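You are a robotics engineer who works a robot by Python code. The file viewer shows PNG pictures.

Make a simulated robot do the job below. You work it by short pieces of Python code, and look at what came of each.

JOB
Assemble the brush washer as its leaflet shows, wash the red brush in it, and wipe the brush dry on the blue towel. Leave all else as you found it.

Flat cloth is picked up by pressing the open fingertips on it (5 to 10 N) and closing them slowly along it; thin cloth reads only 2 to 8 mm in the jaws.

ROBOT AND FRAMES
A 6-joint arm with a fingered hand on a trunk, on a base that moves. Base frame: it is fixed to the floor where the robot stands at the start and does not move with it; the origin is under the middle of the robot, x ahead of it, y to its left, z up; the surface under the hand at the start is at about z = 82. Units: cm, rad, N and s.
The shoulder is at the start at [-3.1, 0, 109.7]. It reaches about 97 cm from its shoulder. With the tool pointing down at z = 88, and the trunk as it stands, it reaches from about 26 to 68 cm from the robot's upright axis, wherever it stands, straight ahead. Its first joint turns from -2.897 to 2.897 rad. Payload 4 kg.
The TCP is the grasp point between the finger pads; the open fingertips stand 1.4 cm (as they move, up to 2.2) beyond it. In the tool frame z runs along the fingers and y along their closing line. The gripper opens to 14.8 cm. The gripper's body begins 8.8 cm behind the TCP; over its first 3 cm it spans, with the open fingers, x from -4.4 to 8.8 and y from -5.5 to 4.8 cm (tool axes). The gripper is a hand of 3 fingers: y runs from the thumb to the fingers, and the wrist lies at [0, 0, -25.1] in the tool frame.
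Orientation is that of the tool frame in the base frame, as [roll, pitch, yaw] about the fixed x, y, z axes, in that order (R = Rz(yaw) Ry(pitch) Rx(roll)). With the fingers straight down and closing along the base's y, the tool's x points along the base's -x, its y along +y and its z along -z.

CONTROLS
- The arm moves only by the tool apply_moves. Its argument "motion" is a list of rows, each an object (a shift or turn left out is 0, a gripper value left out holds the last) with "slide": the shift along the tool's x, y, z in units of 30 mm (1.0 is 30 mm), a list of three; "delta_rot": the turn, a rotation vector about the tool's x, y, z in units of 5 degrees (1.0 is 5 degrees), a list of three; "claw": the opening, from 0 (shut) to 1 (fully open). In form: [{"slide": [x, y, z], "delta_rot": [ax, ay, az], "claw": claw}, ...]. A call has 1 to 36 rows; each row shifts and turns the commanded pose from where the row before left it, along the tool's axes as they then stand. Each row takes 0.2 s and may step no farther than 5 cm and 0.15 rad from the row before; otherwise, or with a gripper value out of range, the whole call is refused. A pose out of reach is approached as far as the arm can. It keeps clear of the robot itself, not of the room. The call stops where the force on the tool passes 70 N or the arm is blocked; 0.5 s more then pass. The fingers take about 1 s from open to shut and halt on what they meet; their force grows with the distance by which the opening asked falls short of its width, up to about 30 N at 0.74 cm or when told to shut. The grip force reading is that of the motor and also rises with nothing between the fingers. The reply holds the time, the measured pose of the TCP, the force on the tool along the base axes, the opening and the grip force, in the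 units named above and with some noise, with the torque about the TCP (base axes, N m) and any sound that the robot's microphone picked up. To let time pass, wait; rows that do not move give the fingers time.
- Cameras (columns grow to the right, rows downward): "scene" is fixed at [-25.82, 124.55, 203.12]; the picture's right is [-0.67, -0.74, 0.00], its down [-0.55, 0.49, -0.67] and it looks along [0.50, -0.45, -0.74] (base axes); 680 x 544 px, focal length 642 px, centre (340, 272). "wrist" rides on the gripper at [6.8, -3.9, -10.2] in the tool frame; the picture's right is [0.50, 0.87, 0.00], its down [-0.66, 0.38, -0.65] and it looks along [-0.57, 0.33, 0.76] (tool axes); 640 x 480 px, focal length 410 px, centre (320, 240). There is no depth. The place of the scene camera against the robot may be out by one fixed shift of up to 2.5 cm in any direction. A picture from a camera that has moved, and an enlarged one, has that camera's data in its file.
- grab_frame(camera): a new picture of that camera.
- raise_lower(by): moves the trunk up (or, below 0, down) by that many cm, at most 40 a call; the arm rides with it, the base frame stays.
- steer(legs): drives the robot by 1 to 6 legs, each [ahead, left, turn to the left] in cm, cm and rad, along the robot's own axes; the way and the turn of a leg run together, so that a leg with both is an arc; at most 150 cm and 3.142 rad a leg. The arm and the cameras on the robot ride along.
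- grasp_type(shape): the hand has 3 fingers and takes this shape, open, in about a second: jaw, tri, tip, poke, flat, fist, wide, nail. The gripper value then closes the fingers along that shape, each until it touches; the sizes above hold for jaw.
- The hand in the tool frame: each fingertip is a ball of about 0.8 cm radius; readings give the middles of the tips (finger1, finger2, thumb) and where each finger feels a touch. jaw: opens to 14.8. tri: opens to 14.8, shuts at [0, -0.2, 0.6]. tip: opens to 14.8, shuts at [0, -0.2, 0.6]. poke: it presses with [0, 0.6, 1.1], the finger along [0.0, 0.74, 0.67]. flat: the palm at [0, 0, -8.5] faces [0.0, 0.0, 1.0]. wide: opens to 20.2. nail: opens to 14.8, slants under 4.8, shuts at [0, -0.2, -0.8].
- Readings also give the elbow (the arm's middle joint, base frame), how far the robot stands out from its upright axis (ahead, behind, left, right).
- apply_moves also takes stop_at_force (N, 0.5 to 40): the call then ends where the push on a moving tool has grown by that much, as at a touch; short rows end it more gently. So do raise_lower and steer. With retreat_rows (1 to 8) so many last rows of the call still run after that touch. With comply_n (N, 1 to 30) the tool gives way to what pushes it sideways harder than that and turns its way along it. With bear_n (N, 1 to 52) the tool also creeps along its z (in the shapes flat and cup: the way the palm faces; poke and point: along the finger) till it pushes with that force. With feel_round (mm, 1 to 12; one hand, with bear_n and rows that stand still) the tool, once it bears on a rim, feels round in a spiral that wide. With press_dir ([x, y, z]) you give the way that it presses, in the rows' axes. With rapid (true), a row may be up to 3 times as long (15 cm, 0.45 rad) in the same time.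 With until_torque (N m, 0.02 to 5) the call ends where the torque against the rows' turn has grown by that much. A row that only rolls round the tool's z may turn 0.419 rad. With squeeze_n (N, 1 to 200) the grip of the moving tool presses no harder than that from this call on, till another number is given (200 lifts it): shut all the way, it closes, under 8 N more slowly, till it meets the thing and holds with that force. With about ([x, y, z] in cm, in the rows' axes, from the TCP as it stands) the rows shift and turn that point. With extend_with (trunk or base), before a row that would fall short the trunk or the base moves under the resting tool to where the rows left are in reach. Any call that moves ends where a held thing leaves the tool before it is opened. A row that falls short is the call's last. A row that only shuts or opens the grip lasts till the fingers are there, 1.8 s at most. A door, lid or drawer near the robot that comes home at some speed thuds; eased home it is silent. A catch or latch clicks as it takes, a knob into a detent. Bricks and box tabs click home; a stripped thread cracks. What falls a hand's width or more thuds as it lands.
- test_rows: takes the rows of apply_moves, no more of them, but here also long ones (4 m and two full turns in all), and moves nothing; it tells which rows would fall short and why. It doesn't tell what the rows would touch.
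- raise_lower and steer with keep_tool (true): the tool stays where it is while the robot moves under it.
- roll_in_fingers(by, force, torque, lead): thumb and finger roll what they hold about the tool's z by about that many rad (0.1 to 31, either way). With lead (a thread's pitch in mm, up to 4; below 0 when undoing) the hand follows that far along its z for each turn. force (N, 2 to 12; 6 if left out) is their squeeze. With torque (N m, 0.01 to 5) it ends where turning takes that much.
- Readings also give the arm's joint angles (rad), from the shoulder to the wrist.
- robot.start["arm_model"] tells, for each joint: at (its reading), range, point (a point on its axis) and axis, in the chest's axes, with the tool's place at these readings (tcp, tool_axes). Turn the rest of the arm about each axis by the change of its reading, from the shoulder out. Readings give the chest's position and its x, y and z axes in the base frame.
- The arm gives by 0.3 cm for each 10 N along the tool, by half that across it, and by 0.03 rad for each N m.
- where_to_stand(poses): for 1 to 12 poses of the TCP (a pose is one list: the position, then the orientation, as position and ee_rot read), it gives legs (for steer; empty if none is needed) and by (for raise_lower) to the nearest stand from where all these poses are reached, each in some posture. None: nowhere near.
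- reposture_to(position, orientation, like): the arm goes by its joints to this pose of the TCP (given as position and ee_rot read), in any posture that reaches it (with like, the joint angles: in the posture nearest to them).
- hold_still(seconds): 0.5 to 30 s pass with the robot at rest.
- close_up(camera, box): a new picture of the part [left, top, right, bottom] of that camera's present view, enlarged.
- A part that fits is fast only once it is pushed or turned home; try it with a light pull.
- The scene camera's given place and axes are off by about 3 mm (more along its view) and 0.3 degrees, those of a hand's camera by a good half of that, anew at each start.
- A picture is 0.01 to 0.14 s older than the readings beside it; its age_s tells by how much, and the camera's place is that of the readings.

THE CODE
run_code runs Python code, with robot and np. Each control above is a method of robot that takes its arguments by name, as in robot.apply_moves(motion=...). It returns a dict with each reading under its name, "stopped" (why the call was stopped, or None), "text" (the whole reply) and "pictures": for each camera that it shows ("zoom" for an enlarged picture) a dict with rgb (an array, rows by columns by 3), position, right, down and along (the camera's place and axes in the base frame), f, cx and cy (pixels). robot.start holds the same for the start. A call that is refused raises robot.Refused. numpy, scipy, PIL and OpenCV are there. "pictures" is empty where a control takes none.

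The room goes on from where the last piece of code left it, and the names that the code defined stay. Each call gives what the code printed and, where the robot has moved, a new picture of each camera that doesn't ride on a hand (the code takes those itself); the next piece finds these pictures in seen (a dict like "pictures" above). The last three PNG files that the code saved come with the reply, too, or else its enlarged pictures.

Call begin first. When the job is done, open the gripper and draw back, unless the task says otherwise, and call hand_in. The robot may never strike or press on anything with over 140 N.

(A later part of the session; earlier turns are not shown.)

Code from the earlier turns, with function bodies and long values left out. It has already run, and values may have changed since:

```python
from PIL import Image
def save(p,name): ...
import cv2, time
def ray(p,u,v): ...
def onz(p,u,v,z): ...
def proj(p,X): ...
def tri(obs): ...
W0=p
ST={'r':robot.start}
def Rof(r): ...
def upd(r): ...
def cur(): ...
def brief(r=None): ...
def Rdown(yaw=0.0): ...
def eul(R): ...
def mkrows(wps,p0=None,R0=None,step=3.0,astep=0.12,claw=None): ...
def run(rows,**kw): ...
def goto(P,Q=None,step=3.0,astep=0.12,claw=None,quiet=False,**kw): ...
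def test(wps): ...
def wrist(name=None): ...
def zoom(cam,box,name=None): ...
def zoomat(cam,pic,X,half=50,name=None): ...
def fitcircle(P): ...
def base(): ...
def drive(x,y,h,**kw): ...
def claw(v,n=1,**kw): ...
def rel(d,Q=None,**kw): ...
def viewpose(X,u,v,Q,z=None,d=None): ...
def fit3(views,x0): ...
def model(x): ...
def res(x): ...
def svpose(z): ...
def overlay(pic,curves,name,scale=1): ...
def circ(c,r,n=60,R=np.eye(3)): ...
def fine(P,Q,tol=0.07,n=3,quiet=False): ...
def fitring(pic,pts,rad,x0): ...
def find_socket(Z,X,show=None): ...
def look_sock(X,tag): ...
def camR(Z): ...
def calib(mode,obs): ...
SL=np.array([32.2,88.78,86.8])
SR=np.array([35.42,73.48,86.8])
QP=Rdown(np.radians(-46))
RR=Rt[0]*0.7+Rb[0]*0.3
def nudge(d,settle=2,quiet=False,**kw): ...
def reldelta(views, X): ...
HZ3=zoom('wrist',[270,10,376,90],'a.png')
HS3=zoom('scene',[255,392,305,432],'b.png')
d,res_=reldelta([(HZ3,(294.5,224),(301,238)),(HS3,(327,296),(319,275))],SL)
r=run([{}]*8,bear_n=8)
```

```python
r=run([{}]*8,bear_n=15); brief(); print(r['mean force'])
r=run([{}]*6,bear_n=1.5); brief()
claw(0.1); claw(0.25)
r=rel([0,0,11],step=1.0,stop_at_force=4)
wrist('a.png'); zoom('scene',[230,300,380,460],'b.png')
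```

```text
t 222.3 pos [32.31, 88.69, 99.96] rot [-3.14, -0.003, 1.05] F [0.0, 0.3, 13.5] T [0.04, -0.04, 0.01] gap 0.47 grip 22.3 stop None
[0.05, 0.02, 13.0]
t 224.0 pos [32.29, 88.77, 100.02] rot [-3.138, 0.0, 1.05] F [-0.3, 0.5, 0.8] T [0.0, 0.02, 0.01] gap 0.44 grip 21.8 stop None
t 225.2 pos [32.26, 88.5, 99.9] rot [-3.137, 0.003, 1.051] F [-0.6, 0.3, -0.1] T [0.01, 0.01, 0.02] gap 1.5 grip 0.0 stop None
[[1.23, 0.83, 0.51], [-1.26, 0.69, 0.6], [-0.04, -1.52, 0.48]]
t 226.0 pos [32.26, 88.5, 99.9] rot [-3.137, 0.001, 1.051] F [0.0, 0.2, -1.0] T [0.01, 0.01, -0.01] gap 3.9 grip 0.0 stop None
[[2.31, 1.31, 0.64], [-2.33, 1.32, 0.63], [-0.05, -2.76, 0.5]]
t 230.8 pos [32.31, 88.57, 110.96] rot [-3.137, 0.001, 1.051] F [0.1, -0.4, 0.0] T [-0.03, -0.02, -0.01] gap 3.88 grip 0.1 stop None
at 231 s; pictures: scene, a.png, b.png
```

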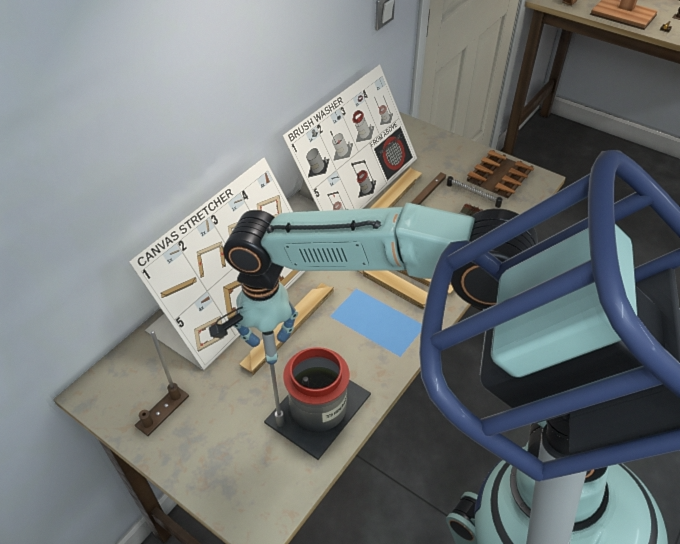

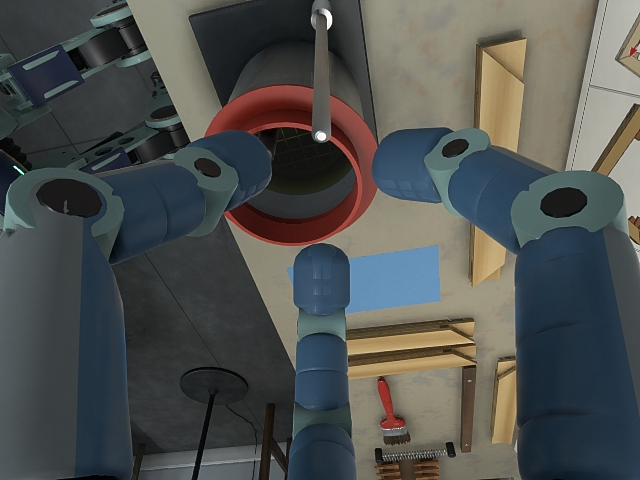

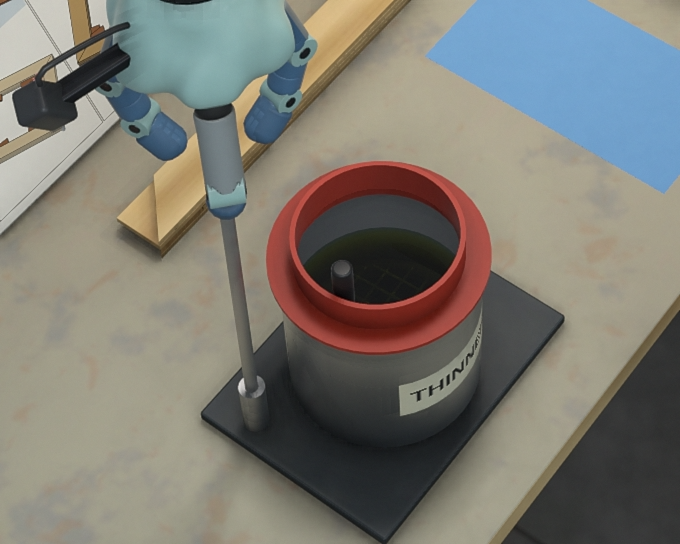

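```python
goto([30,84,114],QP)
drive(-7,83.5,0.216)
goto([RR[0],RR[1],110],QP,claw=0.27)
wrist('a.png')
goto([RR[0],RR[1],100.3],QP,step=1.2,stop_at_force=4)
claw(0.14)
G2=wrist('b.png'); zoom('wrist',[240,150,400,270],'c.png')
```

```text
t 233.4 pos [29.89, 84.22, 114.03] rot [3.136, 0.002, 2.34] F [-0.5, -0.3, 0.4] T [-0.01, 0.01, 0.01] gap 3.88 grip 0.1 stop None
t 235.5 pos [32.4, 104.26, 113.95] rot [3.14, 0.004, 2.332] F [0.0, 0.2, -0.2] T [-0.05, -0.04, 0.02] gap 3.88 grip 0.0 stop None
base [-7.37, 84.11, 0.206]
t 238.1 pos [52.62, 101.49, 110.22] rot [-3.14, -0.002, 2.341] F [0.5, -0.7, -0.3] T [0.0, -0.01, 0.01] gap 4.16 grip 0.0 stop None
t 242.4 pos [52.48, 101.27, 100.05] rot [-3.14, -0.004, 2.341] F [-1.4, 1.5, 1.0] T [-0.01, 0.0, -0.04] gap 4.16 grip 0.0 stop None
t 243.6 pos [52.47, 101.28, 100.1] rot [3.141, -0.002, 2.341] F [0.1, 0.9, 1.1] T [-0.01, 0.02, 0.0] gap 2.01 grip 0.0 stop None
[[1.36, 0.76, 0.53], [-1.33, 0.77, 0.53], [0.04, -1.74, 0.47]]
at 244 s; pictures: scene, a.png, b.png, c.png
```

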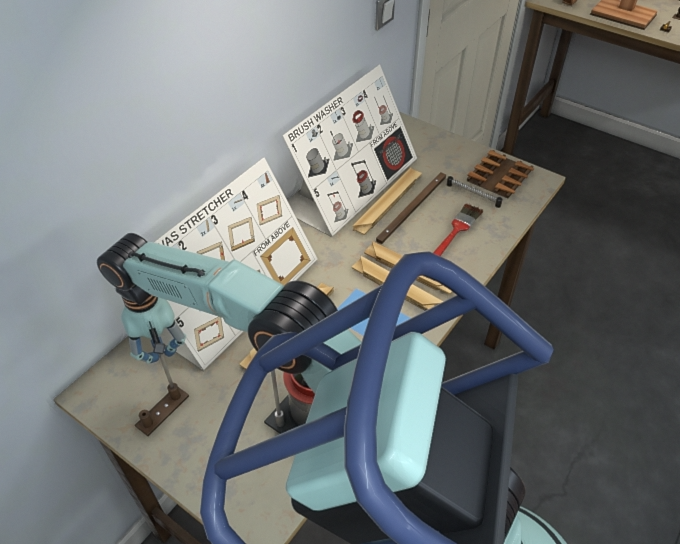

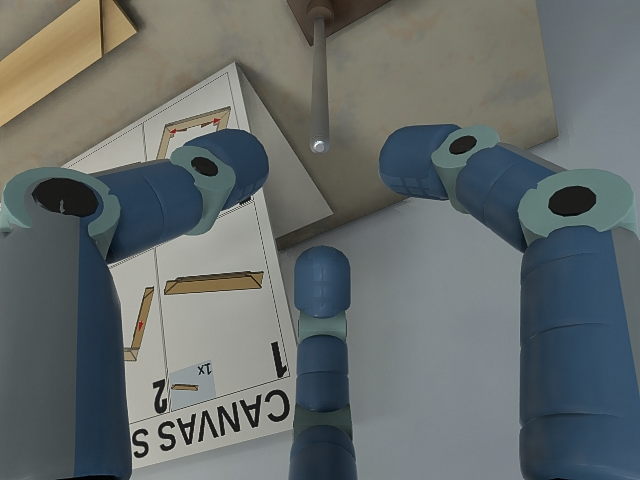

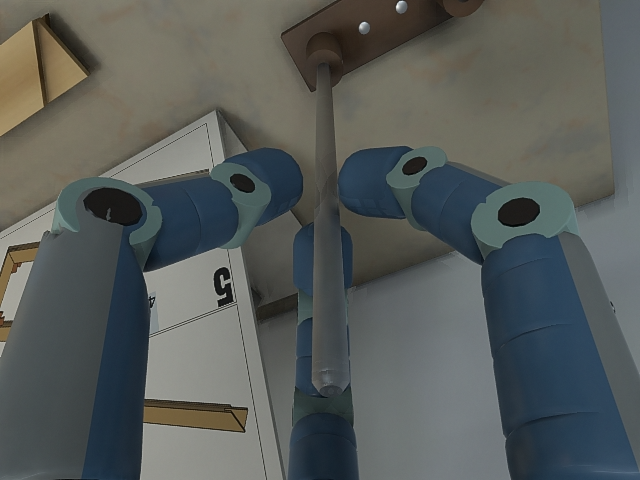

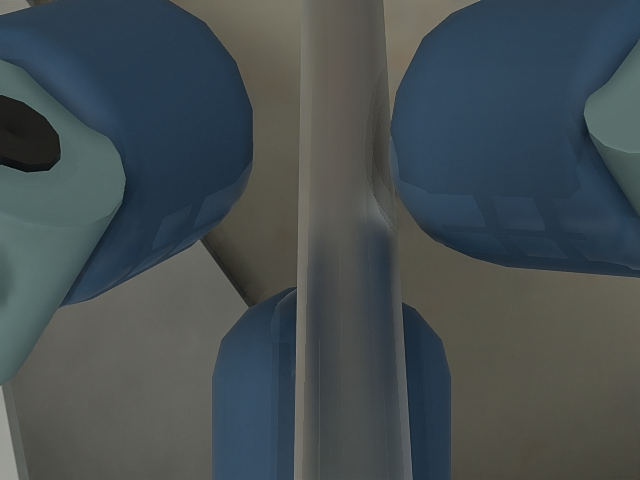

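```python
nudge(0.17*np.array([np.cos(np.radians(74)),np.sin(np.radians(74)),0])+np.array([-0.05,0,0.15]))
zoom('wrist',[240,150,400,270],'a.png')
r=claw(0.0,squeeze_n=22); r=upd(robot.hold_still(seconds=0.8)); print(r['mean force'],r['touch'])
r=rel([0,0,2],step=0.3,stop_at_force=6)
if not r['stopped']: r=rel([0,0,4.5],step=0.4,stop_at_force=6)
upd(robot.hold_still(seconds=1)); brief()
H1=wrist('b.png'); HZ1=zoom('wrist',[270,10,376,90],'c.png')
```

```text
t 244.3 pos [52.35, 101.54, 100.19] rot [-3.14, -0.002, 2.341] F [-0.9, 0.1, 0.7] T [-0.01, 0.04, -0.01] gap 2.0 grip 0.0 stop None
t 245.6 pos [52.35, 101.54, 100.2] rot [-3.14, -0.002, 2.341] F [-0.5, 0.1, -0.1] T [-0.03, 0.0, 0.04] gap 0.41 grip 15.4 stop None
[[0.82, 0.48, 0.55], [-0.76, 0.42, 0.57], [0.04, -0.8, 0.5]]
[0.1, -0.11, 0.15] [[0.26, 0.16, 0.57], [-0.3, 0.17, 0.67], [0.02, -0.33, 0.44]]
t 248.2 pos [52.22, 101.56, 102.35] rot [3.141, -0.002, 2.341] F [0.5, 0.7, -0.6] T [0.0, -0.02, 0.0] gap 0.45 grip 22.0 stop None
t 251.1 pos [52.15, 101.63, 106.74] rot [3.141, -0.002, 2.341] F [0.3, -0.5, -0.6] T [0.03, 0.04, 0.02] gap 0.38 grip 22.0 stop None
t 252.1 pos [52.17, 101.6, 106.71] rot [-3.14, -0.002, 2.341] F [-0.1, -1.1, -0.8] T [0.02, -0.03, 0.02] gap 0.38 grip 22.6 stop None
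at 252 s; pictures: scene, a.png, b.png, c.png
```

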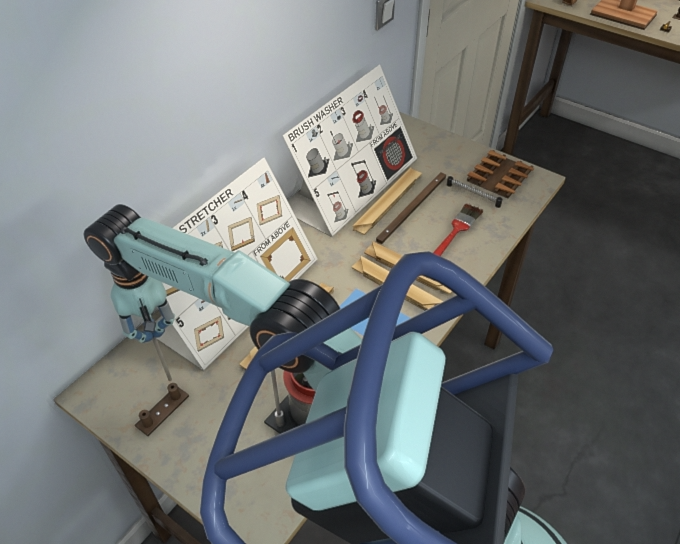

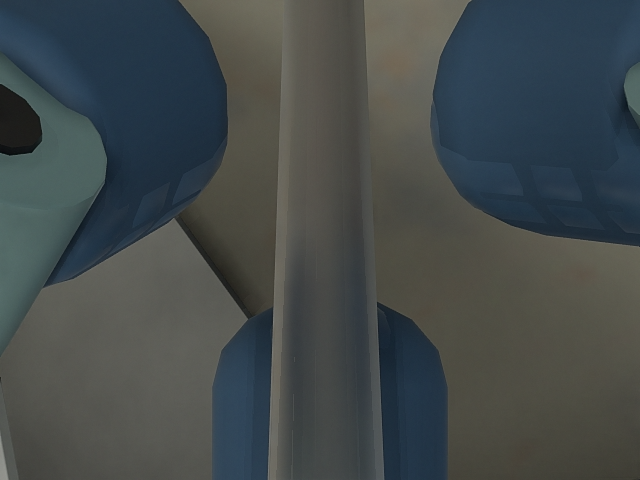

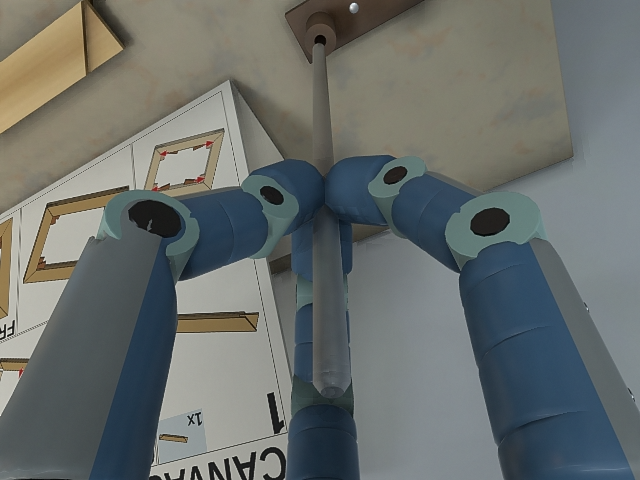

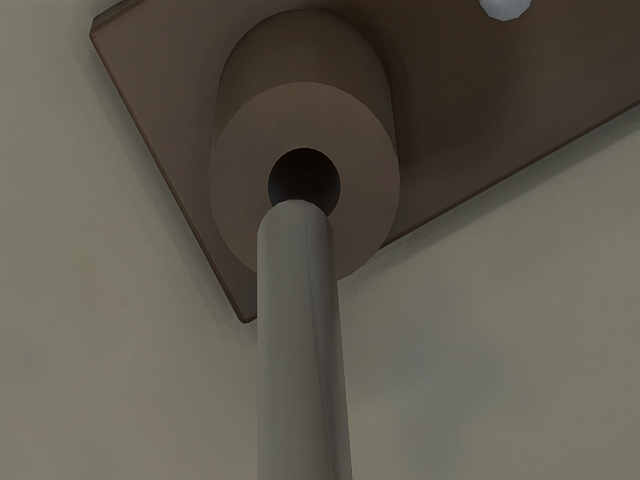

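```python
goto([45,103,110],QP,step=1.5)
goto([42,102,127],QP,step=2)
drive(-10,61,0.216)
QRr=Rdown(np.radians(75))
goto([SR[0]+1.0,SR[1]-1.5,126],QRr,step=2,astep=0.08); print(ST['r']['joint angles'])
goto([SR[0]+0.3,SR[1]-0.3,107],QRr,step=1.5)
upd(robot.hold_still(seconds=1)); brief()
H2=wrist('a.png'); HZ2=zoom('wrist',[270,10,376,90],'b.png'); HS2=zoom('scene',[280,290,400,420],'c.png')
```

```text
t 253.7 pos [44.96, 102.84, 109.93] rot [3.137, 0.003, 2.338] F [-1.0, 0.5, -0.5] T [-0.02, 0.01, 0.03] gap 0.38 grip 21.5 stop None
t 255.9 pos [41.91, 102.12, 127.1] rot [3.137, 0.001, 2.338] F [-1.0, -0.3, -0.4] T [0.01, 0.0, 0.0] gap 0.38 grip 22.3 stop None
t 259.4 pos [38.95, 79.29, 126.99] rot [3.137, 0.002, 2.351] F [0.2, 0.4, -0.5] T [0.0, -0.04, -0.02] gap 0.32 grip 22.0 stop None
base [-10.3, 61.21, 0.214]
t 266.0 pos [36.38, 71.91, 125.98] rot [3.141, -0.004, -1.835] F [0.7, -0.9, -1.2] T [-0.03, -0.01, 0.02] gap 0.39 grip 22.1 stop None
[-0.024, 0.215, 0.0, 1.086, -0.005, 1.688, -2.641]
t 269.1 pos [35.62, 73.22, 106.69] rot [-3.137, 0.004, -1.831] F [-0.3, 0.4, -2.1] T [0.02, 0.02, 0.01] gap 0.39 grip 22.0 stop None
t 270.1 pos [35.62, 73.24, 106.68] rot [-3.137, 0.004, -1.831] F [0.5, 0.4, -0.7] T [-0.03, -0.01, -0.02] gap 0.39 grip 21.8 stop None
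at 270 s; pictures: scene, a.png, b.png, c.png
```

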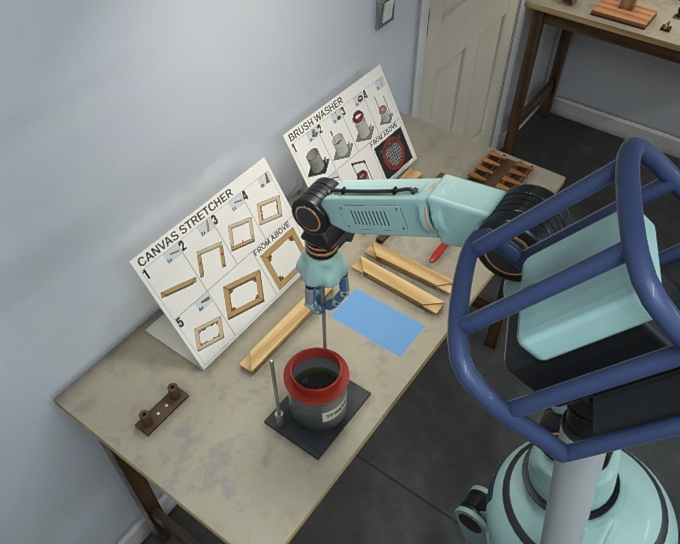

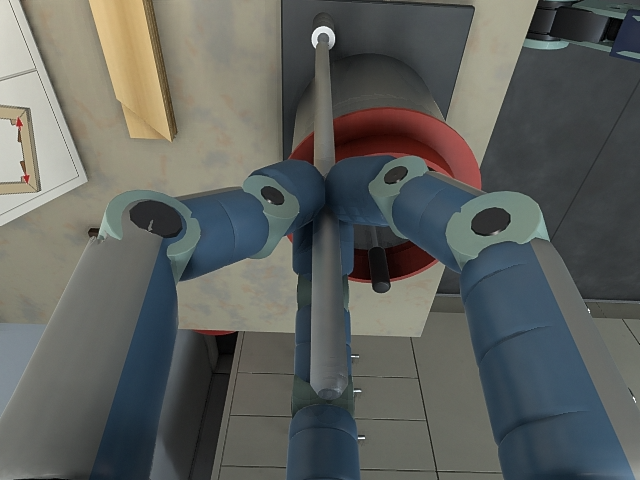

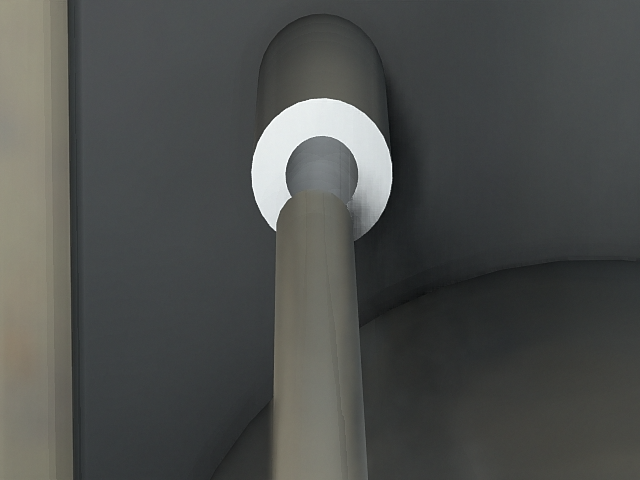

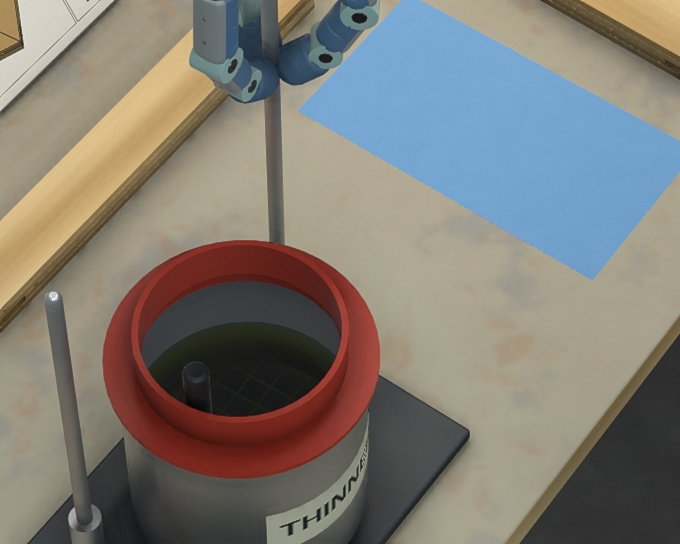

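```python
def off1(Z,uh,ut):
    zt=cur()[0][2]-16.9
    h=onz(Z,*uh,86.8); t=onz(Z,*ut,zt); print(h,t,t-h); return t-h
d=off1(HZ2,(322,174),(315,230))
nudge([-d[0],-d[1],-(d[2]-0.55)],settle=3)
HZ3=zoom('wrist',[270,10,376,90],'a.png')
```

```text
[35.35 73.43 86.8 ] [35.49 73.21 89.78] [ 0.14 -0.23  2.98]
t 273.0 pos [35.65, 73.6, 104.43] rot [-3.137, 0.004, -1.831] F [0.0, 0.4, -0.5] T [0.03, 0.03, -0.01] gap 0.4 grip 22.0 stop None
at 273 s; pictures: scene, a.png
```

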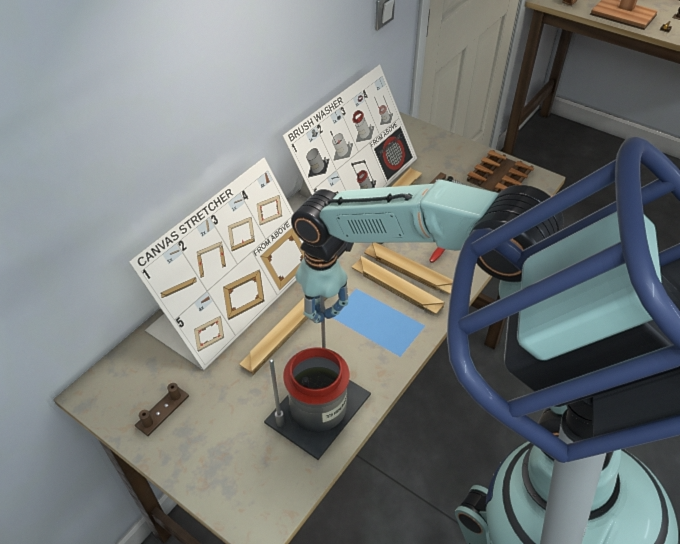

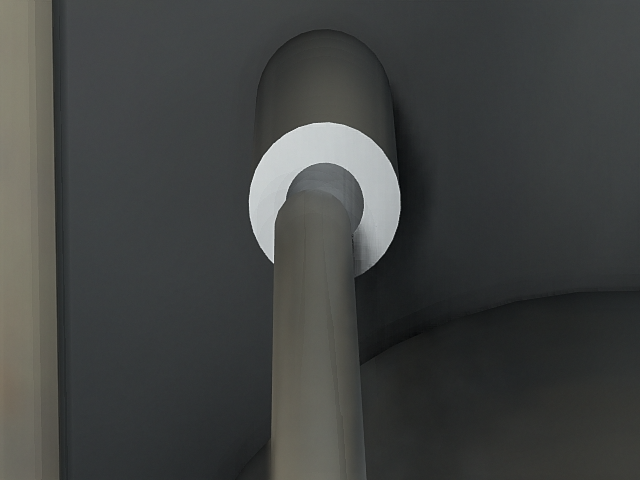

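```python
d=off1(HZ3,(324.5,202),(313.5,228))
nudge([-d[0],-d[1],-(d[2]-0.4)],settle=3)
HZ3=zoom('wrist',[270,10,376,90],'a.png')
```

```text
[35.37 73.4  86.8 ] [35.47 73.48 87.53] [0.1  0.08 0.73]
t 274.5 pos [35.47, 73.6, 104.07] rot [-3.137, 0.004, -1.831] F [-0.5, 0.5, 0.0] T [0.0, -0.02, 0.0] gap 0.34 grip 21.9 stop None
at 275 s; pictures: scene, a.png
```

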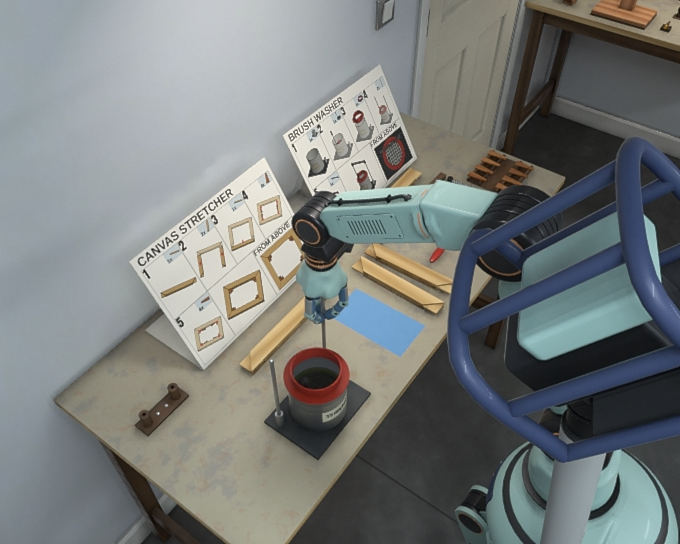

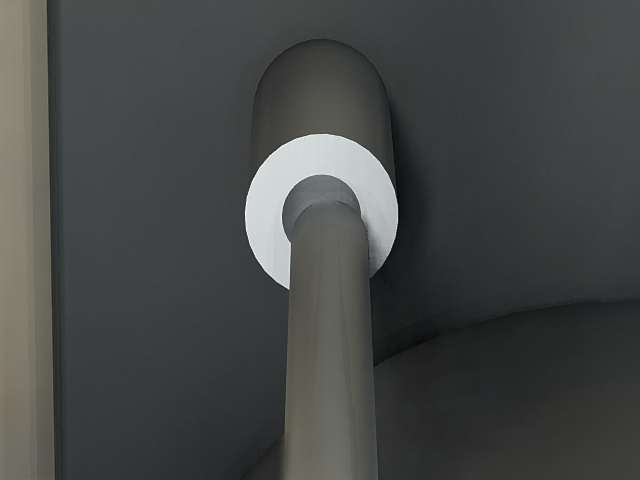

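```python
d=off1(HZ3,(321.5,214),(329,240))
nudge([-d[0]*0.8,-d[1]*0.9,-0.1],settle=3)
HZ3=zoom('wrist',[270,10,376,90],'a.png')
r=rel([0,0,-1.5],step=0.1,stop_at_force=3)
zoom('wrist',[270,10,376,90],'b.png')
```

```text
[35.4  73.35 86.8 ] [35.29 73.47 87.17] [-0.11  0.13  0.37]
t 275.8 pos [35.5, 73.48, 104.05] rot [-3.137, 0.004, -1.831] F [0.3, 0.1, -0.6] T [0.02, 0.01, -0.02] gap 0.33 grip 22.0 stop None
t 279.3 pos [35.43, 73.35, 102.59] rot [-3.137, 0.004, -1.831] F [-0.2, 0.2, -1.2] T [-0.02, -0.02, -0.03] gap 0.33 grip 22.3 stop None
at 279 s; pictures: scene, a.png, b.png
```

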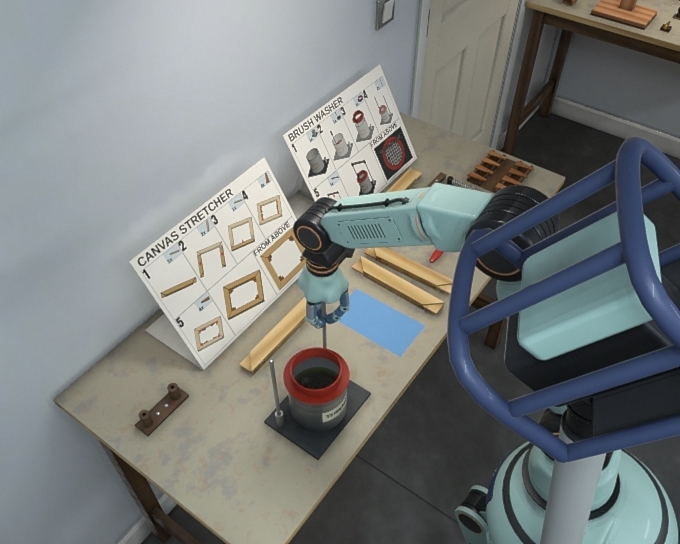

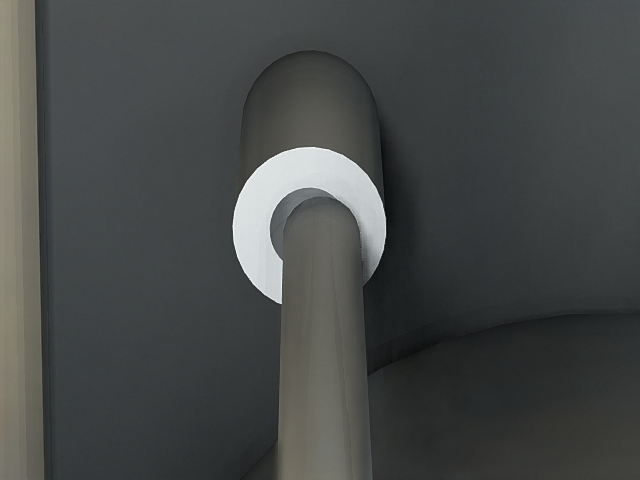

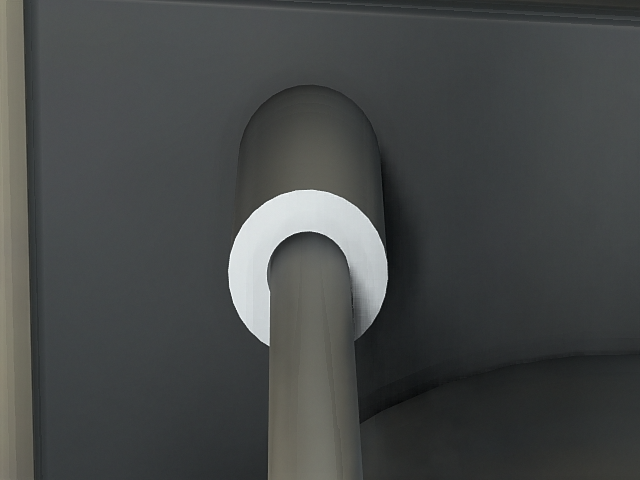

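```python
r=rel([0,0,-3.2],step=0.15,stop_at_force=5)
r=run([{}]*8,bear_n=13); brief(); print(r['mean force'])
if r['position'][2]<100.4:
    r=run([{}]*6,bear_n=1.5); brief()
    claw(0.1); claw(0.25)
    r=rel([0,0,11],step=1.0,stop_at_force=4)
wrist('a.png'); zoom('scene',[230,290,390,460],'b.png')
```

```text
t 283.7 pos [35.64, 73.31, 100.1] rot [-3.139, 0.004, -1.831] F [-0.3, 0.0, 1.3] T [-0.03, 0.04, 0.0] gap 0.42 grip 22.0 stop stopped in row 19: the force on the tool changed by as much as was asked; the commanded pose now lies on the row's line, as far along as the tool got
t 285.8 pos [35.59, 73.42, 99.94] rot [-3.137, 0.009, -1.833] F [-0.3, 0.8, 11.6] T [0.01, 0.01, 0.02] gap 0.48 grip 21.9 stop None
[-0.38, 0.11, 10.37]
t 287.5 pos [35.49, 73.36, 99.95] rot [-3.137, 0.005, -1.832] F [-0.1, 0.0, 2.5] T [0.02, -0.02, -0.01] gap 0.46 grip 21.7 stop None
t 288.7 pos [35.57, 73.44, 99.97] rot [-3.139, 0.005, -1.832] F [0.5, 0.2, 0.2] T [0.02, -0.01, 0.02] gap 1.5 grip 0.0 stop None
[[1.31, 0.71, 0.65], [-1.3, 0.68, 0.63], [0.01, -1.44, 0.5]]
t 289.5 pos [35.57, 73.44, 99.98] rot [-3.137, 0.005, -1.832] F [0.5, 0.7, 0.2] T [0.01, 0.01, -0.04] gap 3.69 grip 0.1 stop None
[[2.3, 1.34, 0.59], [-2.22, 1.23, 0.59], [0.03, -2.57, 0.57]]
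t 294.4 pos [35.39, 73.14, 111.08] rot [-3.139, 0.005, -1.832] F [0.1, 0.3, 0.4] T [0.0, -0.05, 0.0] gap 3.7 grip 0.1 stop None
at 294 s; pictures: scene, a.png, b.png
```

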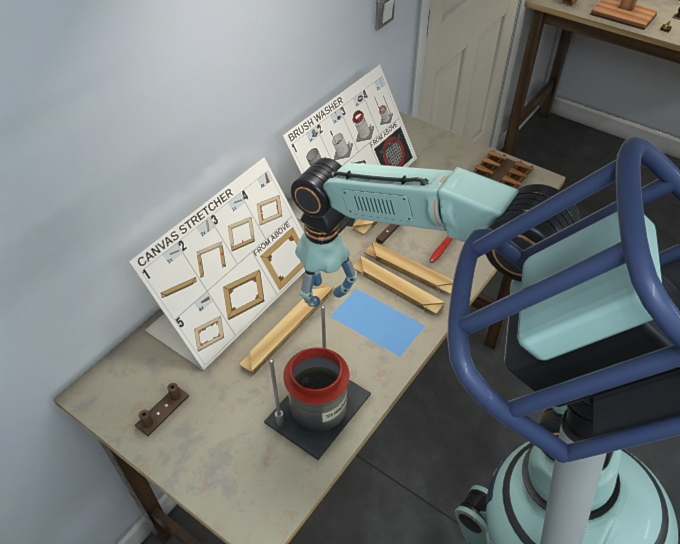

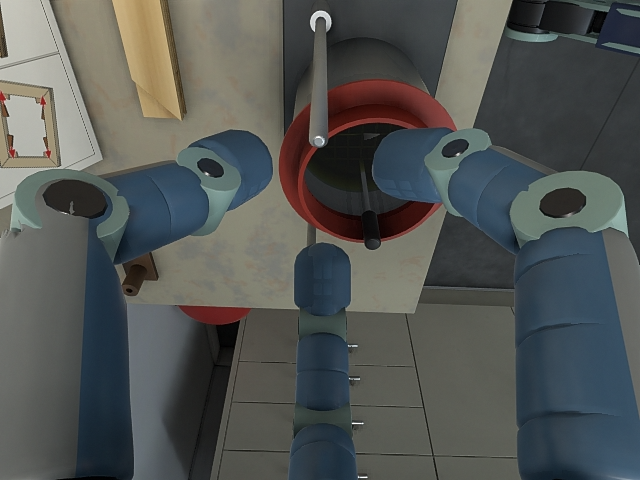

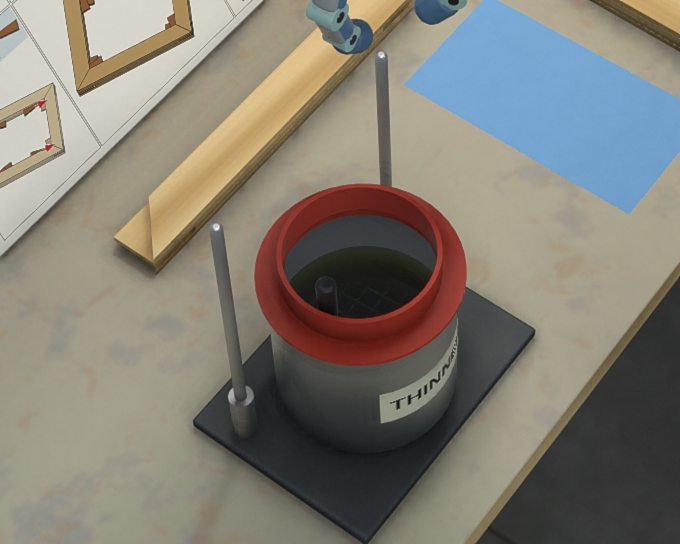

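```python
TL=np.array([32.2,88.78,105.6]); TR=np.array([35.42,73.48,105.6])
claw(1.0)
tiles=[];TV=[]
for yaw,P in [(-18,[29,80,114]),(20,[31,77,114]),(-55,[29,83,114])]:
    goto(P,Rdown(np.radians(yaw))); upd(robot.hold_still(seconds=0.6))
    W=wrist(); print(proj(W,[TL,TR]))
    a=zoomat('wrist',W,TL,30); b=zoomat('wrist',W,TR,30); TV.append((a,b)); print(proj(a,TL),proj(b,TR))
    tiles.append(np.vstack([cv2.resize(a['rgb'],(320,240),interpolation=cv2.INTER_AREA),cv2.resize(b['rgb'],(320,240),interpolation=cv2.INTER_AREA)]))
Image.fromarray(np.hstack(tiles)).save('a.png')
```

```text
t 295.8 pos [35.39, 73.13, 111.1] rot [-3.137, 0.005, -1.832] F [0.0, 0.0, 0.0] T [0.01, 0.01, -0.02] gap 14.76 grip 0.2 stop None
[[7.07, 4.05, 0.65], [-7.17, 4.07, 0.58], [-0.06, -8.2, 0.7]]
t 299.1 pos [29.11, 80.2, 113.76] rot [-3.141, -0.01, 2.824] F [-0.1, -0.7, 0.4] T [-0.03, -0.01, -0.05] gap 14.76 grip 0.0 stop None
[[461.87 196.02]
 [174.12 196.45]]
[319.02 240.11] [320.92 243.57]
t 301.3 pos [31.06, 76.97, 114.06] rot [-3.14, -0.002, -2.789] F [0.4, -0.1, 0.2] T [0.01, 0.01, -0.02] gap 14.76 grip 0.1 stop None
[[428.34 256.76]
 [201.77 106.61]]
[322.73 238.12] [318.16 236.86]
t 304.4 pos [28.89, 82.96, 114.02] rot [3.141, 0.006, 2.181] F [0.1, -0.7, 0.0] T [-0.03, -0.03, 0.02] gap 14.76 grip 0.0 stop None
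[[459.09 120.44]
 [225.86 261.18]]
[320.73 243.52] [318.82 241.47]
at 305 s; pictures: scene, a.png
```

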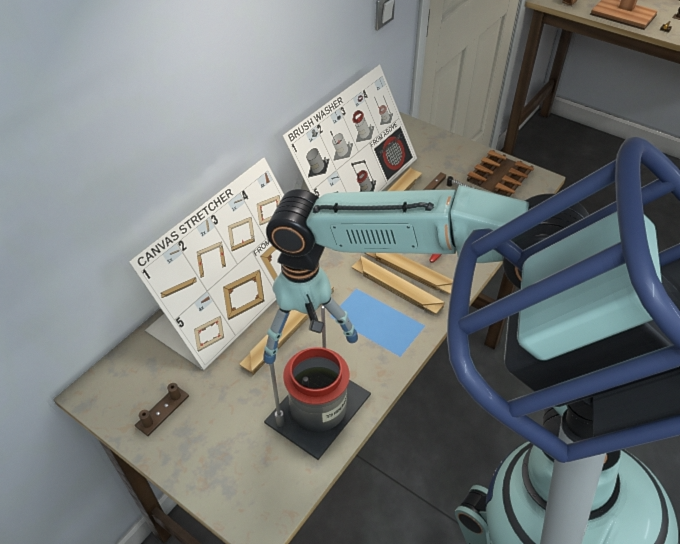

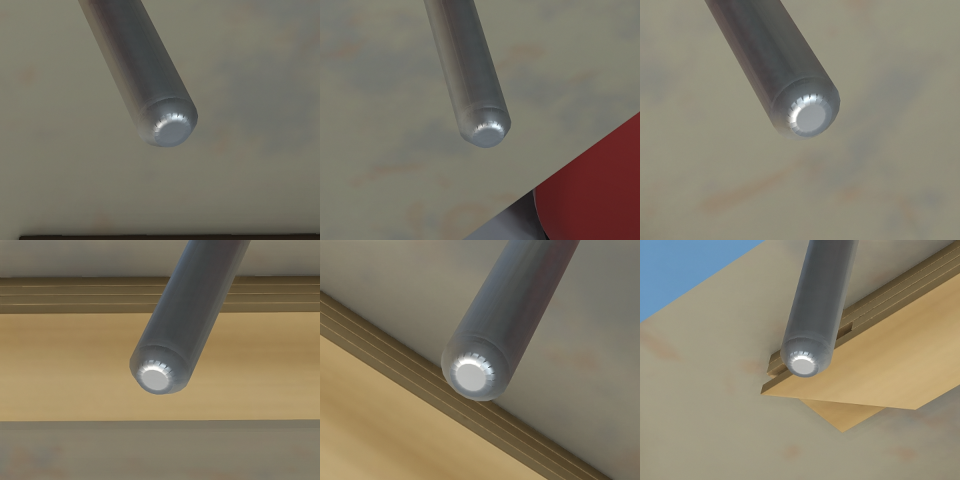

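```python
a=tri([(TV[i][0],2*u,2*v) for i,(u,v) in enumerate([(173,131),(168,133),(170,117)])]); b=tri([(TV[i][1],2*u,2*v) for i,(u,v) in enumerate([(154,138),(150,137),(164,124)])])
print(a,b,np.linalg.norm(a[0]-b[0])); TL=a[0];TR=b[0]; print(np.degrees(np.arctan2(*(TL-TR)[1::-1])))
goto([27,68,116],Rdown(0))
drive(3,-2,0.216)
SPR=np.array([52.3,4.0,84.])
Q=Rdown(np.radians(72)); P=viewpose(SPR,320,170,Q,z=98); print(P)
goto(P+[0,0,6],Q); goto(P,Q); upd(robot.hold_still(seconds=0.6))
B1=wrist('a.png'); ZB1=zoom('wrist',[140,80,500,290],'b.png')
```

```text
(array([ 32.16,  88.89, 105.81]), [0.04, 0.04, 0.08]) (array([ 35.57,  73.5 , 105.69]), [0.09, 0.07, 0.11]) 15.770195541013456
102.49020647273097
t 307.1 pos [27.21, 68.09, 115.89] rot [3.13, 0.001, -3.14] F [0.5, 0.1, -0.2] T [-0.01, -0.01, -0.01] gap 14.76 grip 0.1 stop None
t 312.9 pos [40.39, 4.72, 115.84] rot [3.131, 0.002, 3.13] F [0.3, 0.7, 0.1] T [0.04, -0.01, 0.01] gap 14.76 grip 0.0 stop None
base [3.14, -1.94, 0.208]
[53.79 -2.75 98.  ]
t 315.6 pos [53.72, -2.95, 103.94] rot [3.136, -0.002, -1.882] F [-0.1, 0.6, -0.4] T [0.0, 0.03, -0.02] gap 14.76 grip 0.1 stop None
t 316.5 pos [53.57, -2.48, 98.15] rot [-3.138, 0.003, -1.884] F [0.3, -0.8, 0.1] T [0.0, 0.01, -0.01] gap 14.76 grip 0.0 stop None
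at 317 s; pictures: scene, a.png, b.png
```

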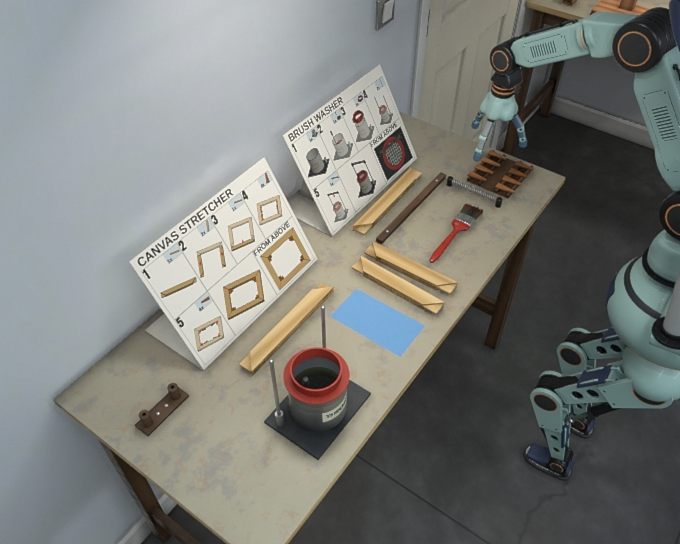

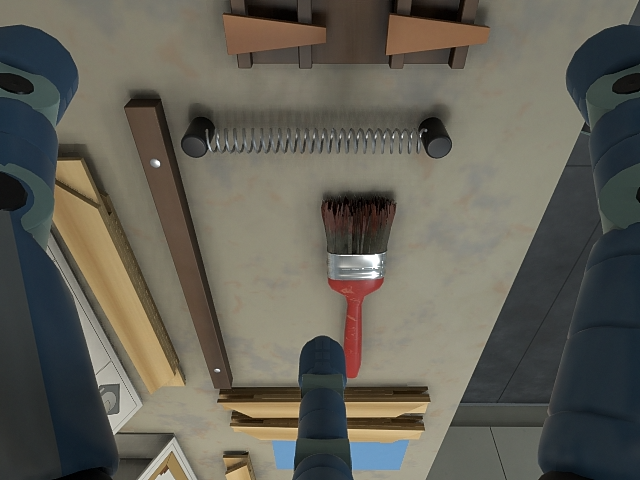

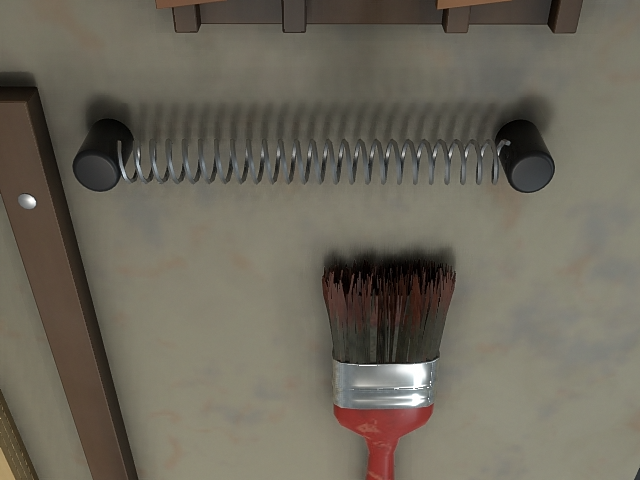

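```python
Q=Rdown(np.radians(-40)); P=viewpose([51,12,84],320,180,Q,z=100); print(P)
goto(P,Q); upd(robot.hold_still(seconds=0.6))
B2=wrist('a.png'); ZB2=zoomat('wrist',B2,[52.5,4,84],120,'b.png'); ZB3=zoomat('wrist',B2,[46,19,83],130,'c.png')
```

```text
[ 42.14  13.51 100.  ]
t 321.1 pos [42.41, 13.83, 99.85] rot [-3.14, -0.001, 2.437] F [0.4, -0.4, -0.1] T [0.02, -0.02, 0.01] gap 14.76 grip 0.0 stop None
at 322 s; pictures: scene, a.png, b.png, c.png
```

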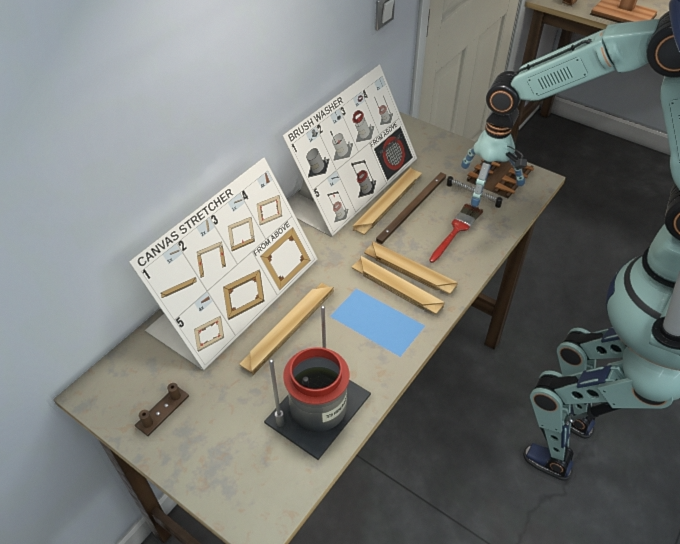

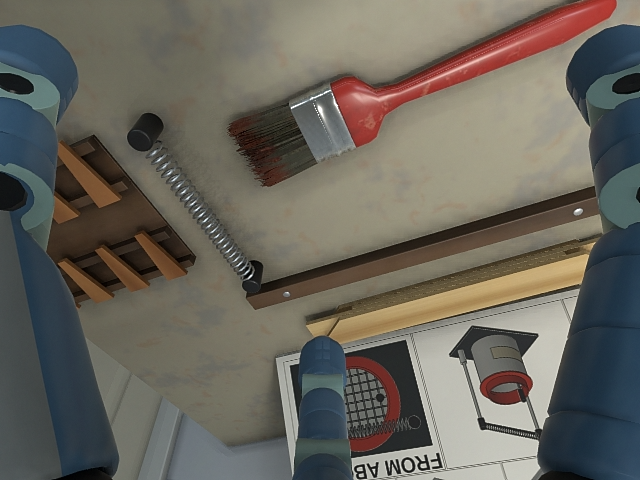

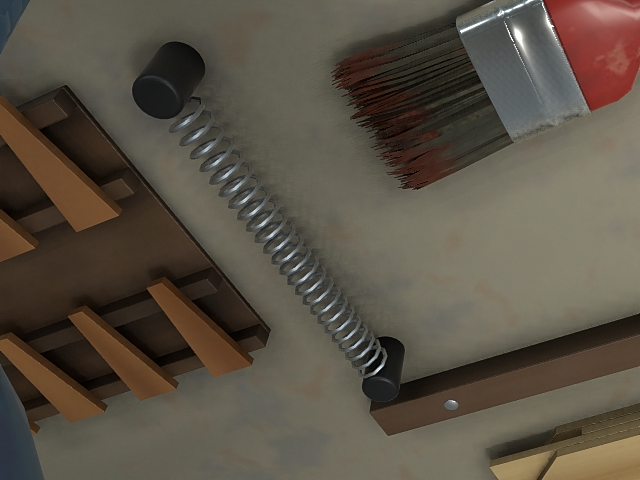

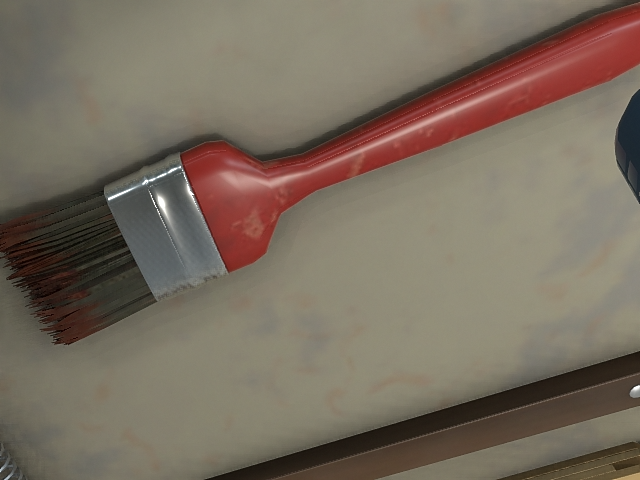

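```python
CA=tri([(ZB1,96,171),(ZB2,380,388)]); CB=tri([(ZB1,532,172),(ZB2,157,96)]); print(CA,CB,np.linalg.norm(CA[0]-CB[0]))
CA=CA[0];CB=CB[0]; SM=(CA+CB)/2; saz=np.degrees(np.arctan2(*(CA-CB)[1::-1])); print(SM,saz)
for z in (83,83.5,84): print(z,onz(ZB1,312,140,z),onz(ZB1,312,184,z),onz(ZB1,312,162,z),onz(ZB2,275,238,z))
print('brush end',tri([(B1,353,377),(B2,616,4),(W0,543,190)]))
print('neck',tri([(B1,354,300),(B2,388,97),(W0,424,160)]))
print('tip',onz(B1,359,200,82.7),onz(B2,244,153,82.7),'corners',onz(B1,322,203,82.7),onz(B1,396,203,82.7))
print('ferrule',onz(B1,327,255,83),onz(B1,386,255,83),onz(B1,329,280,83))
QSp=Rdown(np.radians(saz))
goto([SM[0],SM[1],92],QSp,claw=0.3)
goto([SM[0],SM[1],87.5],QSp,step=1.5); upd(robot.hold_still(seconds=0.6))
W=wrist('a.png'); zoom('scene',[430,130,530,225],'b.png')
```

```text
(array([60.67,  4.11, 84.44]), [0.01, 0.01]) (array([45.26,  0.79, 84.5 ]), [0.05, 0.05]) 15.767749307409948
[52.97  2.45 84.47] 12.160379245783023
83 [53.12  1.94 83.  ] [52.75  3.73 83.  ] [52.94  2.82 83.  ] [52.71  1.82 83.  ]
83.5 [53.16  1.7  83.5 ] [52.8   3.46 83.5 ] [52.98  2.56 83.5 ] [52.38  2.06 83.5 ]
84 [53.2   1.47 84.  ] [52.85  3.19 84.  ] [53.03  2.31 84.  ] [52.04  2.31 84.  ]
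brush end (array([42.64, 31.28, 82.76]), [0.03, 0.23, 0.24])
neck (array([45.98, 17.91, 82.91]), [0.19, 0.1, 0.16])
tip [48.67  7.08 82.7 ] [48.41  6.98 82.7 ] corners [51.37  7.95 82.7 ] [45.83  6.75 82.7 ]
ferrule [49.87 12.92 83.  ] [45.   11.85 83.  ] [49.02 15.85 83.  ]
t 323.9 pos [53.07, 2.29, 92.13] rot [3.141, 0.005, -2.927] F [-0.1, -1.0, -0.3] T [0.04, -0.01, 0.0] gap 4.2 grip 0.2 stop None
t 325.1 pos [52.92, 2.56, 87.49] rot [-3.14, 0.004, -2.927] F [-0.4, -0.5, 1.5] T [0.0, 0.0, 0.02] gap 4.43 grip 0.1 stop None
at 326 s; pictures: scene, a.png, b.png
```

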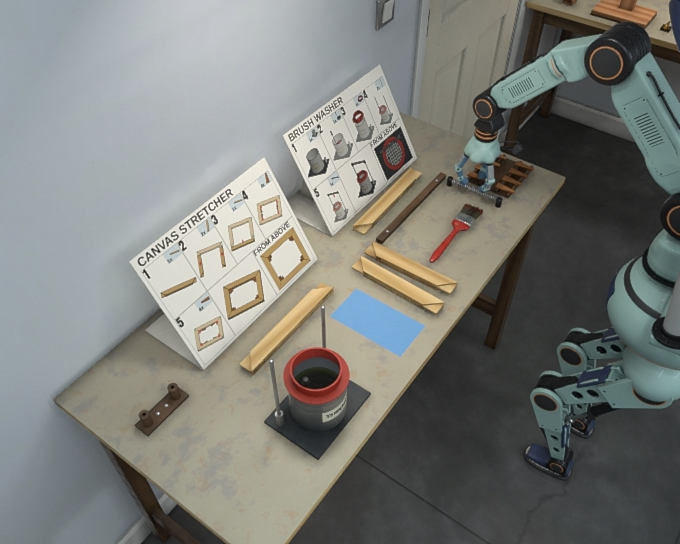

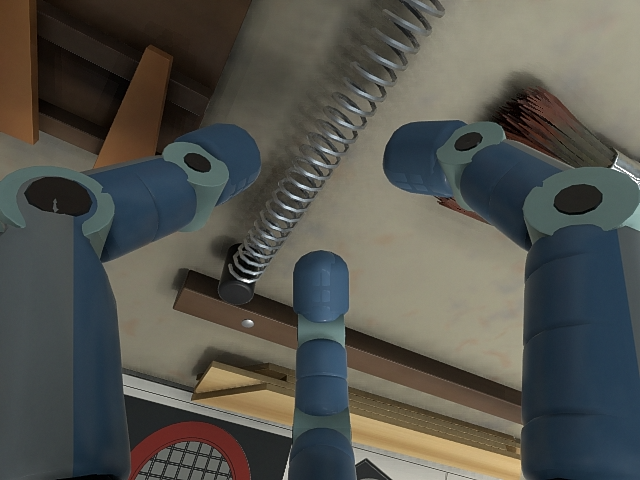

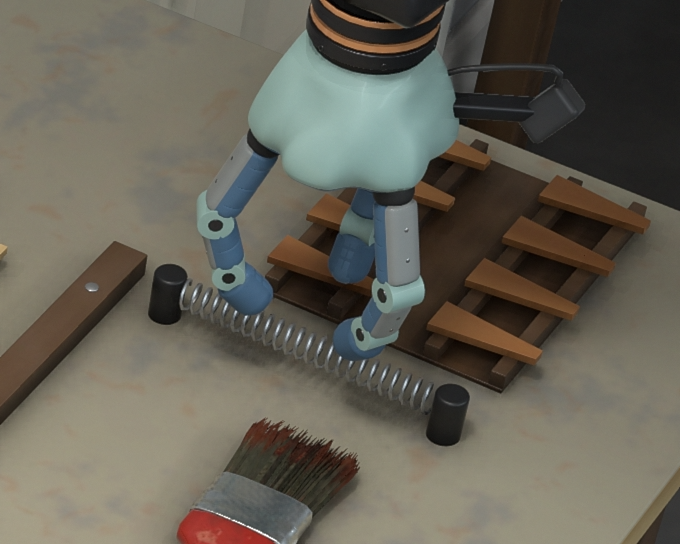

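```python
claw(0.38)
PG=np.array([SM[0],SM[1],84.15])+QSp[:,1]*0.45
goto(PG+[0,0,1.5],QSp,step=0.5)
goto(PG,QSp,step=0.3,stop_at_force=3); upd(robot.hold_still(seconds=0.6)); brief(); print(PG)
W=wrist('a.png'); zoom('scene',[430,140,520,220],'b.png')
```

```text
t 326.4 pos [52.92, 2.56, 87.52] rot [-3.14, 0.004, -2.927] F [-0.2, -0.6, 0.3] T [0.03, 0.0, -0.01] gap 5.57 grip 0.0 stop None
[[3.13, 1.81, 0.61], [-3.09, 1.69, 0.63], [-0.01, -3.6, 0.62]]
t 327.5 pos [52.83, 2.71, 85.49] rot [-3.134, -0.003, -2.925] F [0.0, -0.5, 0.0] T [0.01, 0.06, -0.05] gap 5.6 grip 0.2 stop None
t 328.9 pos [52.99, 2.89, 84.22] rot [3.138, -0.001, -2.932] F [-0.1, 0.7, -0.3] T [-0.02, -0.01, 0.03] gap 5.6 grip 0.0 stop None
t 329.5 pos [52.99, 2.9, 84.25] rot [3.138, -0.001, -2.932] F [0.5, 0.1, 0.4] T [-0.01, 0.0, -0.02] gap 5.6 grip 0.1 stop None
[52.87  2.89 84.15]
at 329 s; pictures: scene, a.png, b.png
```

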